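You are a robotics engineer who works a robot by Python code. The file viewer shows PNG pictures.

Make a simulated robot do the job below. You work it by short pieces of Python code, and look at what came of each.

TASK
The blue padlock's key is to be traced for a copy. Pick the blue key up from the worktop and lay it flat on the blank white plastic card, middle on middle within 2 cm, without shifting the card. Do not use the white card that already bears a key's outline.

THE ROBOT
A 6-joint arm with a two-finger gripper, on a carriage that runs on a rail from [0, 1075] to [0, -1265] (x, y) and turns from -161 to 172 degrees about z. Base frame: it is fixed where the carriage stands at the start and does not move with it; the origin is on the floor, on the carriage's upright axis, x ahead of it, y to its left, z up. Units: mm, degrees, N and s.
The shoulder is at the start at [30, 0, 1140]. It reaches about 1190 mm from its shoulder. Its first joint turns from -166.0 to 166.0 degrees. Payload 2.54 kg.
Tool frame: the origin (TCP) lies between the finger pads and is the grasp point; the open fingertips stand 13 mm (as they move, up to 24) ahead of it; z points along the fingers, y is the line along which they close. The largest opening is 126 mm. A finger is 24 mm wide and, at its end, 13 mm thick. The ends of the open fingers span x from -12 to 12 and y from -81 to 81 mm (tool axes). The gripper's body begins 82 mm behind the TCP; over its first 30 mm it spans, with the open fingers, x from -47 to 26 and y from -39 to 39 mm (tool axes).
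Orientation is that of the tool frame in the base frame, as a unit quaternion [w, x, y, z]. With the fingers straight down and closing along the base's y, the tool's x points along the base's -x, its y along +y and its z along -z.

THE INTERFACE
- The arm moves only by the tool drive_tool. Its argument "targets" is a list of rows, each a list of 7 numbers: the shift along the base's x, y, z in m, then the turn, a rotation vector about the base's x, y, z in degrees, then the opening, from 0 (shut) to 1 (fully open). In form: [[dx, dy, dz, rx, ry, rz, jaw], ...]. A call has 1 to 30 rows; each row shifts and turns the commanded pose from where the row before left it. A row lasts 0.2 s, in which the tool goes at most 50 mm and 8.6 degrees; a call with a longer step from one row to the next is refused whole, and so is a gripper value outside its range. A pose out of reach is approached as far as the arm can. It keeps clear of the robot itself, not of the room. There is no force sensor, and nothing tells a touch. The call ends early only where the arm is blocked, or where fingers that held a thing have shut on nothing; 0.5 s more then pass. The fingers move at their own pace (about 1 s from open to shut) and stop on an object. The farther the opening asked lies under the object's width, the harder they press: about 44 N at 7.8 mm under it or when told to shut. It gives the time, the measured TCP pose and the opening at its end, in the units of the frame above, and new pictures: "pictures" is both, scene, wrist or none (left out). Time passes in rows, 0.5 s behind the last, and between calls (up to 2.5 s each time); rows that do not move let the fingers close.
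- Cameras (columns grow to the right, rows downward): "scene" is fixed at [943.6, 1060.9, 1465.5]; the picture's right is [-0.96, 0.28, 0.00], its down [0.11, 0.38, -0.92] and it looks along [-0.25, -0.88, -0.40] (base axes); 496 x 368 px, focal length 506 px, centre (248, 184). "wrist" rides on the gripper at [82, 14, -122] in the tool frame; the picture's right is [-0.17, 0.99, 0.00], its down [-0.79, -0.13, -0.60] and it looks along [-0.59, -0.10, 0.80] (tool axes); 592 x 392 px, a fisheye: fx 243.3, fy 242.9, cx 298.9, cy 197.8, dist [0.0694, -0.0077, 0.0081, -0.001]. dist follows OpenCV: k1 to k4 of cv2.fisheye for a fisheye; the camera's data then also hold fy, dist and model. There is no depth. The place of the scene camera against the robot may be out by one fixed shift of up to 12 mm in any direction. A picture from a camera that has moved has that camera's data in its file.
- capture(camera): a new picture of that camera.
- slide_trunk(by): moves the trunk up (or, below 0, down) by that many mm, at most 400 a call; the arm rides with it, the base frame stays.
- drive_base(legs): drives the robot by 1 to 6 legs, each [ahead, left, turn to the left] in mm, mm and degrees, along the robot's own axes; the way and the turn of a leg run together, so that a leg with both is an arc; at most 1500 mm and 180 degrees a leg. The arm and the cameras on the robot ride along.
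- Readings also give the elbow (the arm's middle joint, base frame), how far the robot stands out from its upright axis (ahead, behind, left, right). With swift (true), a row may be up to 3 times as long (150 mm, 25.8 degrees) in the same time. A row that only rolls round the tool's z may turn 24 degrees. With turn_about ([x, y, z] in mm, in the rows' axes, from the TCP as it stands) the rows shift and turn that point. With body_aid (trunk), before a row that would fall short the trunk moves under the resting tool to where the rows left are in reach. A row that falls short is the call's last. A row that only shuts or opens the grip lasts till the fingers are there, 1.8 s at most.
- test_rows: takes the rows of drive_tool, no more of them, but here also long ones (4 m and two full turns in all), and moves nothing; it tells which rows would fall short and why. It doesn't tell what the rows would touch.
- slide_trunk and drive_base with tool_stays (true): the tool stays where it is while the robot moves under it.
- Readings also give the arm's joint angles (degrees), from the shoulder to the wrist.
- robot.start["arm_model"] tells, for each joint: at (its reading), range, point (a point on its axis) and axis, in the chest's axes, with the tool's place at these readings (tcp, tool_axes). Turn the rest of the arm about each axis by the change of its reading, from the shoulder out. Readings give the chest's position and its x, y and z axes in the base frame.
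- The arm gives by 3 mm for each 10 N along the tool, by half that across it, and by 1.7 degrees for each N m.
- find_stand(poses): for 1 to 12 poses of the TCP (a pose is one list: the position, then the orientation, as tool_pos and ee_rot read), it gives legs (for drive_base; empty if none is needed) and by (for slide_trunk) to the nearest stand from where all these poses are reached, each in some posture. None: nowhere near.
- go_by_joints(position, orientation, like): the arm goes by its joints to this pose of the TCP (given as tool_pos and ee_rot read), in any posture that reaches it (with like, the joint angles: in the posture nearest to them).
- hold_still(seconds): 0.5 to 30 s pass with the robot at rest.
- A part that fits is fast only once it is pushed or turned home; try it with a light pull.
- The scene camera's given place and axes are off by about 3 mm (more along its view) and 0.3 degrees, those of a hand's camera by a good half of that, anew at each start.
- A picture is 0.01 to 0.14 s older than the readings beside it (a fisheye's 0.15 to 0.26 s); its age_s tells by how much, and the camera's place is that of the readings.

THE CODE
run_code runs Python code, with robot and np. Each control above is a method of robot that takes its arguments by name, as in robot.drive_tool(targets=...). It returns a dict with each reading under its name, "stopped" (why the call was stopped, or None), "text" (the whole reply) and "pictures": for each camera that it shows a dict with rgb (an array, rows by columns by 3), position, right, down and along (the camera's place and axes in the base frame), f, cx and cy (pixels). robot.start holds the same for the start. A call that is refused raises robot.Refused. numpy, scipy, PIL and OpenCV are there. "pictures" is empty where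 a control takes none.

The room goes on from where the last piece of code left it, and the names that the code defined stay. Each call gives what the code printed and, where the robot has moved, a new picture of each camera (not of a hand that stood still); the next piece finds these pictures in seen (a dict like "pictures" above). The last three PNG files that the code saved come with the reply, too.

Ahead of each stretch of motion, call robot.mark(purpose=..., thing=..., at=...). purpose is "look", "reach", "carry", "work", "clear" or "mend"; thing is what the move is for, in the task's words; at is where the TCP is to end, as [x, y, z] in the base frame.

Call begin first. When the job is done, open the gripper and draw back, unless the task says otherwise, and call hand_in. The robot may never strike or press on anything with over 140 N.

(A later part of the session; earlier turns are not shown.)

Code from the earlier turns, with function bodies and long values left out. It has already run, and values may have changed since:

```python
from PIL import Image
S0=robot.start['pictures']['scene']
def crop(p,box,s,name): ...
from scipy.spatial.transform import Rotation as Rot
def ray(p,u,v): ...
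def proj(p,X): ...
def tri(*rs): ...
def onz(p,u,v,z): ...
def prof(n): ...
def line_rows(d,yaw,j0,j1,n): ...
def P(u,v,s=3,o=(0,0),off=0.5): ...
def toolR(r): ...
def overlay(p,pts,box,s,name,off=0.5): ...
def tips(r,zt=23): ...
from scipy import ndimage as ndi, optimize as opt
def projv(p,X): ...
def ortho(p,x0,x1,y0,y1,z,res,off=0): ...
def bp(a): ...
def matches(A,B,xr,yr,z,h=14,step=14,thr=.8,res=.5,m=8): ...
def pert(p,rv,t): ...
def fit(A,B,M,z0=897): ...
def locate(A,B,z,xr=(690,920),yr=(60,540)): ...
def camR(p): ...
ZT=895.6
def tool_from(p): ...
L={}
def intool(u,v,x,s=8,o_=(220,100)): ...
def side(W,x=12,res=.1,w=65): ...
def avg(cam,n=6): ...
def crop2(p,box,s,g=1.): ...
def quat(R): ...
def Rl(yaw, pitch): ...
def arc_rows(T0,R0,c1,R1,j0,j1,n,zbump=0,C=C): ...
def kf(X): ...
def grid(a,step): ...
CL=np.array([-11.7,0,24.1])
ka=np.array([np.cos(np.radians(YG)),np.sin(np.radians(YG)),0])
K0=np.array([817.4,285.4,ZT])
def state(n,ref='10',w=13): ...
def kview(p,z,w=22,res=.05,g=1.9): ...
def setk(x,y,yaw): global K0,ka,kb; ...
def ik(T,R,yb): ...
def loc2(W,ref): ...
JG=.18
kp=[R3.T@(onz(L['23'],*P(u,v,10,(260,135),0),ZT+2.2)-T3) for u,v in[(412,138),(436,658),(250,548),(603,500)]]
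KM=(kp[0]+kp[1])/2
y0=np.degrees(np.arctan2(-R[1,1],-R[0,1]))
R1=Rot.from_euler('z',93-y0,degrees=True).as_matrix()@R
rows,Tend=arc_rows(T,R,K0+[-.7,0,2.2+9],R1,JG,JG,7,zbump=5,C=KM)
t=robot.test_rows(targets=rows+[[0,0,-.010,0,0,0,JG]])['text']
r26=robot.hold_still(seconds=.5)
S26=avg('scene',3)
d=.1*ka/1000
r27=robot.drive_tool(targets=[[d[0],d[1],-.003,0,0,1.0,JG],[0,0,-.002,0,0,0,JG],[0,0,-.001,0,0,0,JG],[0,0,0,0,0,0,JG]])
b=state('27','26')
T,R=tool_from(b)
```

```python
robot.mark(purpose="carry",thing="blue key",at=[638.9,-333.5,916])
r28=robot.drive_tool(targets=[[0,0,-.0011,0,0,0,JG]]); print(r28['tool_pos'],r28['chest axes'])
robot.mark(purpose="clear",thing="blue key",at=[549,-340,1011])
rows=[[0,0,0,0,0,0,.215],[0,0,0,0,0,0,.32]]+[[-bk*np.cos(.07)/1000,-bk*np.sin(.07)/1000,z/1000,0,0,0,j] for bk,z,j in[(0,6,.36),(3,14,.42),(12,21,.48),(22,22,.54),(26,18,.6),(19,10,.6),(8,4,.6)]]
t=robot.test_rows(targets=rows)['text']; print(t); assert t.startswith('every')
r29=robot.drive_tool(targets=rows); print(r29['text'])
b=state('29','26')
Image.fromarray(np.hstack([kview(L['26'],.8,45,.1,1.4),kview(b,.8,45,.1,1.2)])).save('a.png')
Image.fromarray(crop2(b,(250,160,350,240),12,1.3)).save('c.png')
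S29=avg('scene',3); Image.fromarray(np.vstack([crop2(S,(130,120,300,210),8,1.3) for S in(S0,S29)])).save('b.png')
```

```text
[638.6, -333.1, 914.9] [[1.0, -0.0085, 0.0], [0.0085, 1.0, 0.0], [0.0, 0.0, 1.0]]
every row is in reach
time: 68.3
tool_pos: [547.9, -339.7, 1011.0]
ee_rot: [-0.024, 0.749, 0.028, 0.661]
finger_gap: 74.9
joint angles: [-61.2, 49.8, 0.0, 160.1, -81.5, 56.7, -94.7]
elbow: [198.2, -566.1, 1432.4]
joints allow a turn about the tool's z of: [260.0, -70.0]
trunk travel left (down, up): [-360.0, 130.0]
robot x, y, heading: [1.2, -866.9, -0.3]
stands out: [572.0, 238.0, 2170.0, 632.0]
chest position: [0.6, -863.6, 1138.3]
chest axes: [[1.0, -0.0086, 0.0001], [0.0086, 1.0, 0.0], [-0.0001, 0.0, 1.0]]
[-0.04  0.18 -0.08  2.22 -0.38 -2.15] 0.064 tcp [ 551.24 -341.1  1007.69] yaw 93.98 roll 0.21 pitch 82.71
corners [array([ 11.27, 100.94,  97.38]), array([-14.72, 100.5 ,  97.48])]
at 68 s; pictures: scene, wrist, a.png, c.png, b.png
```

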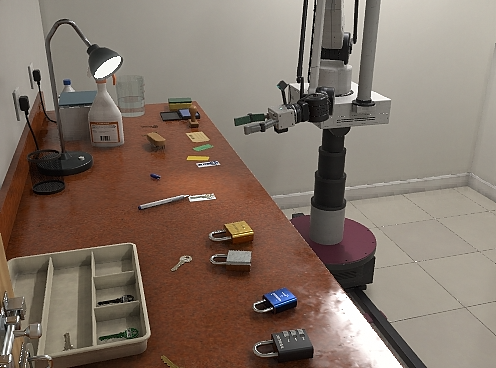

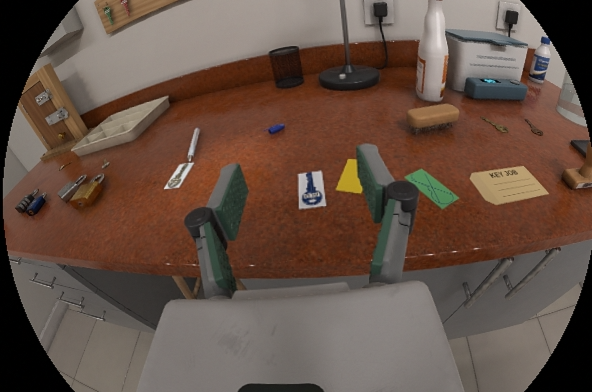

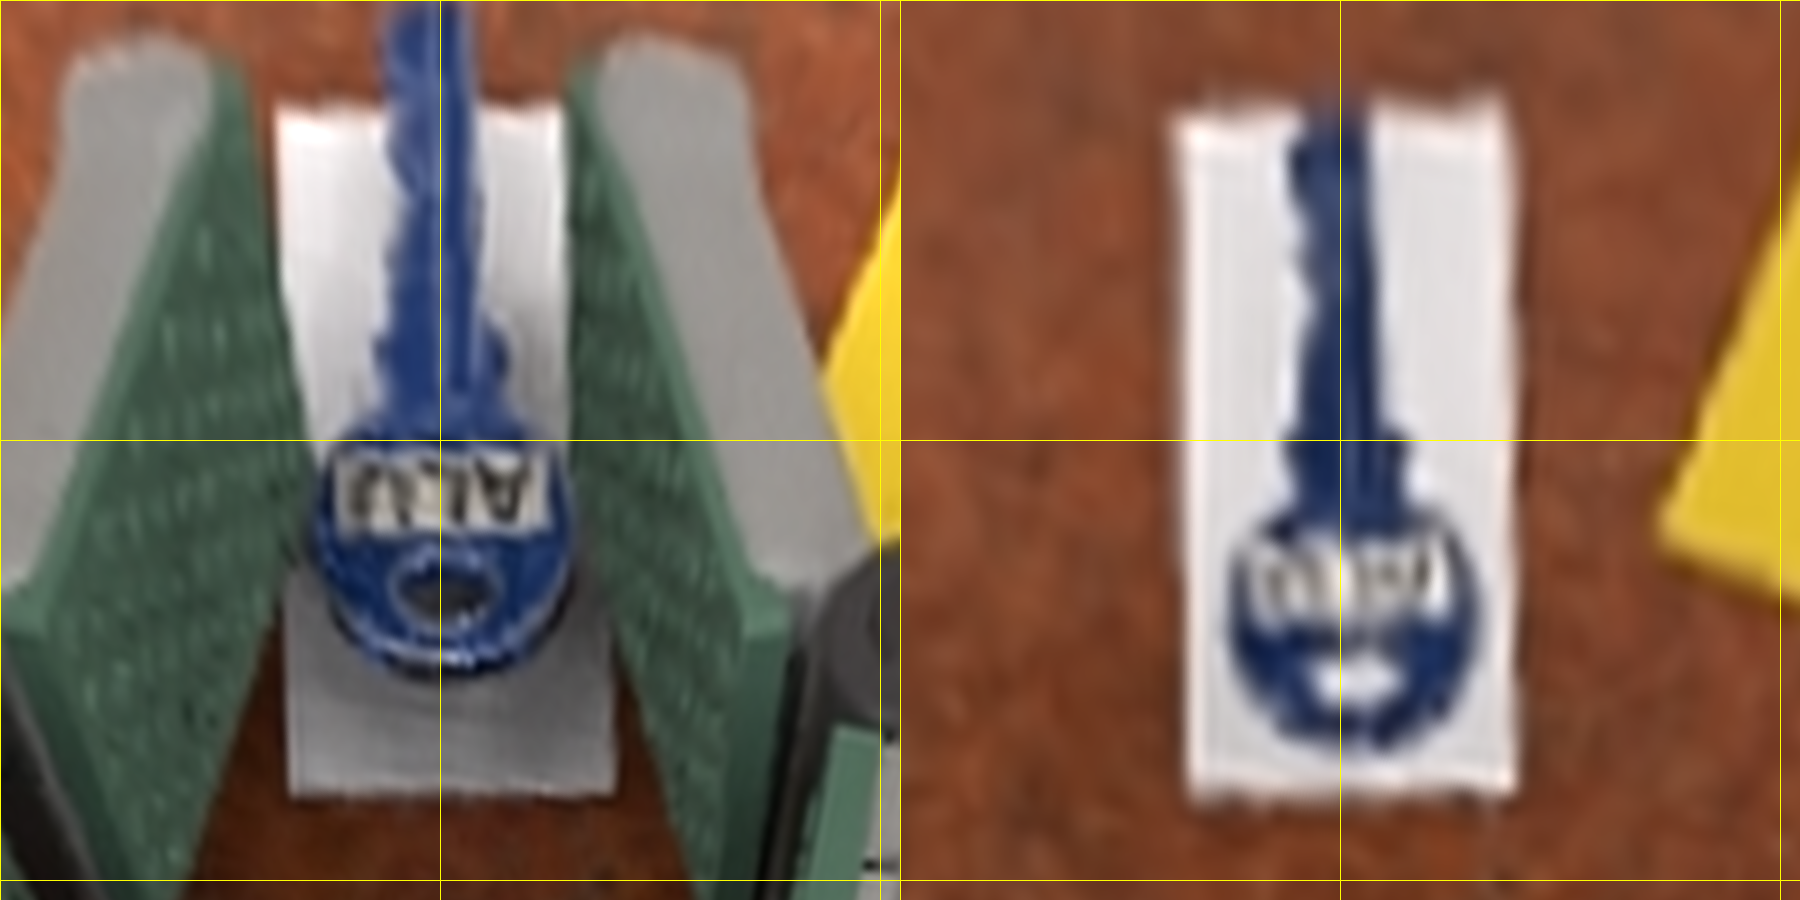

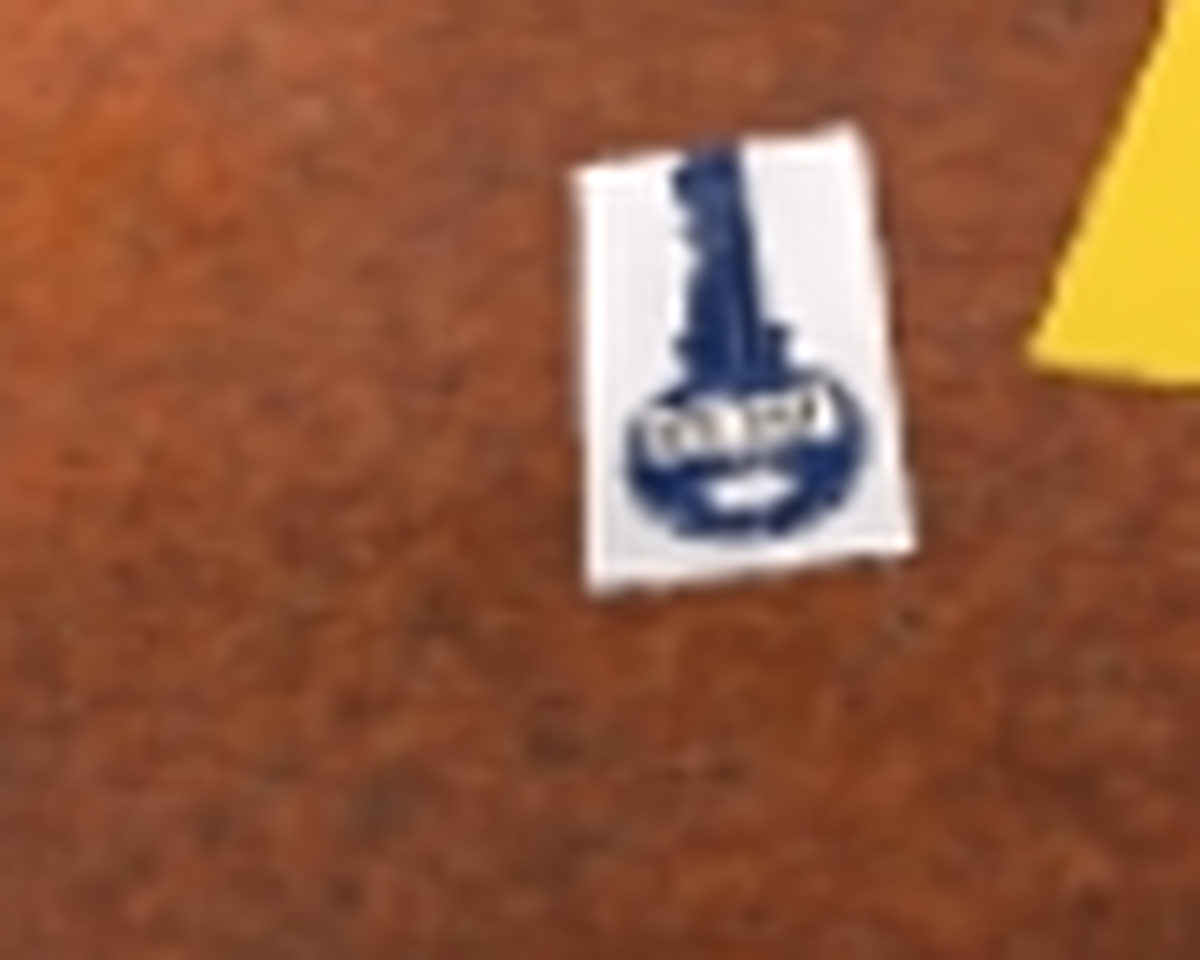

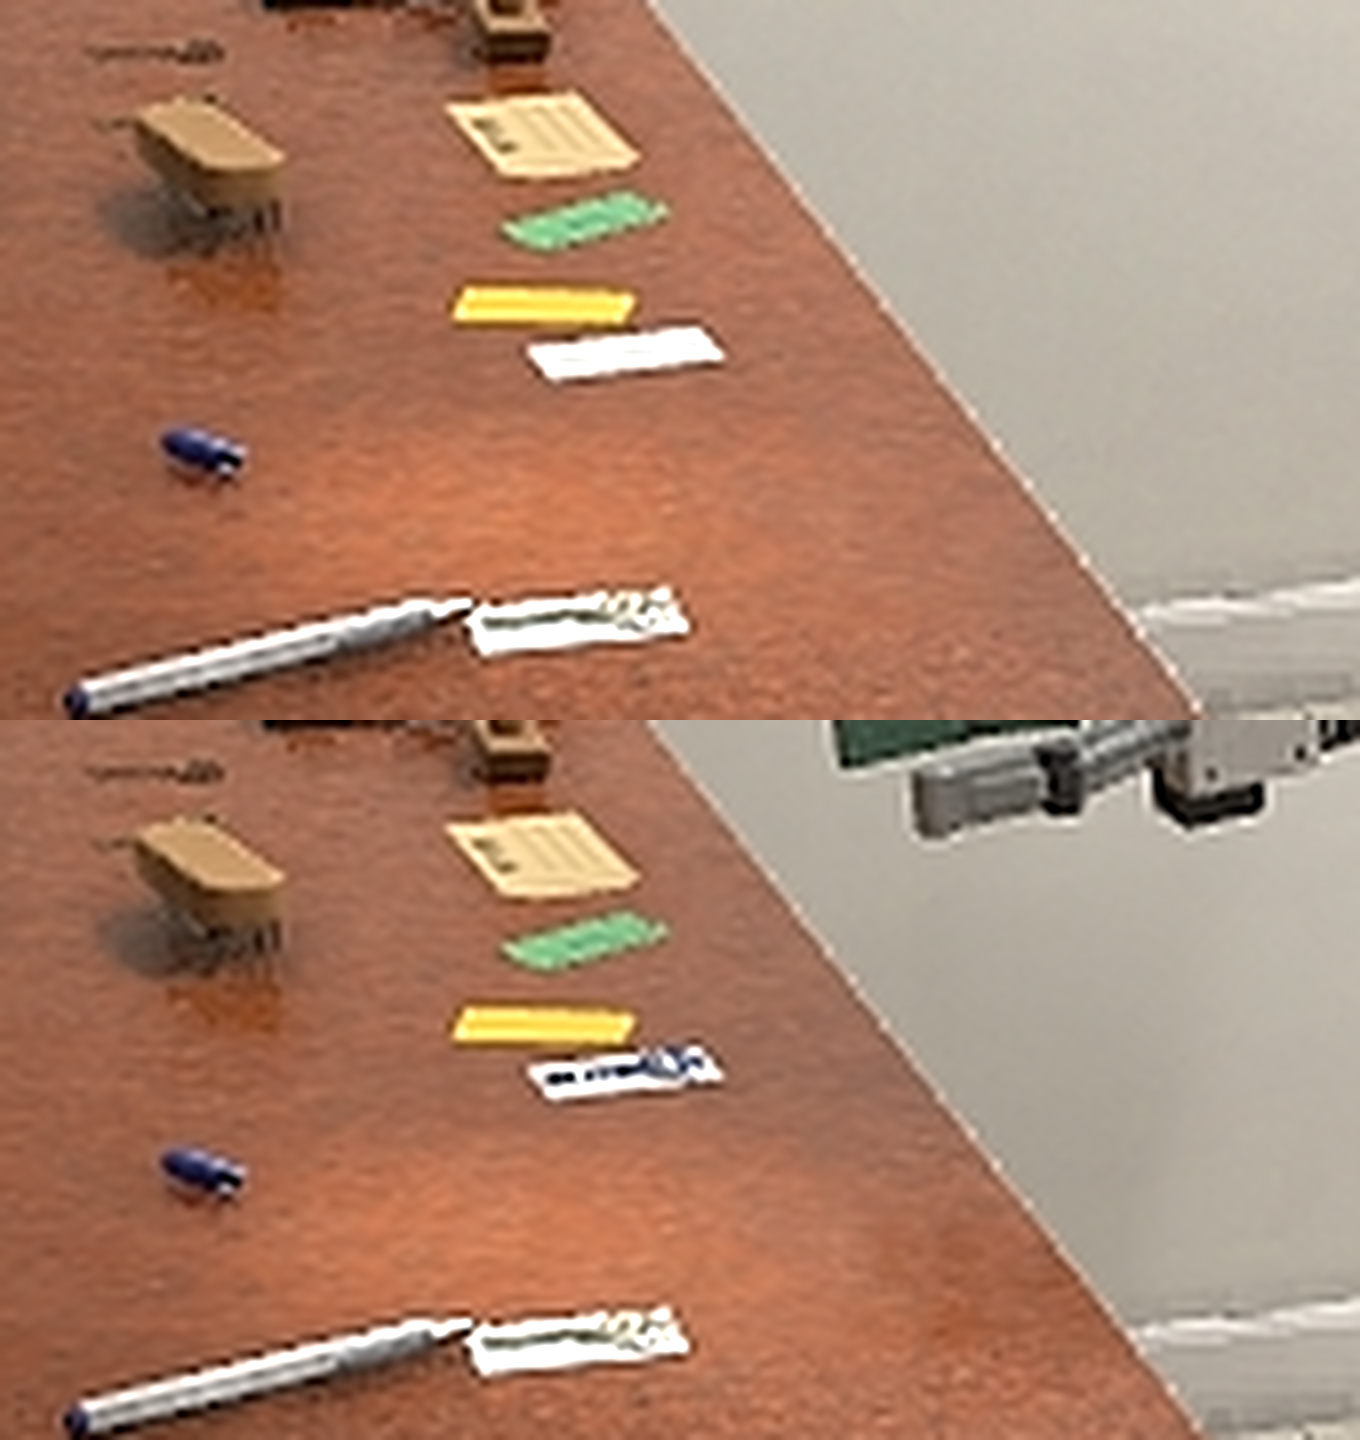

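Request:
hand_in()

```text
Handed in.
```

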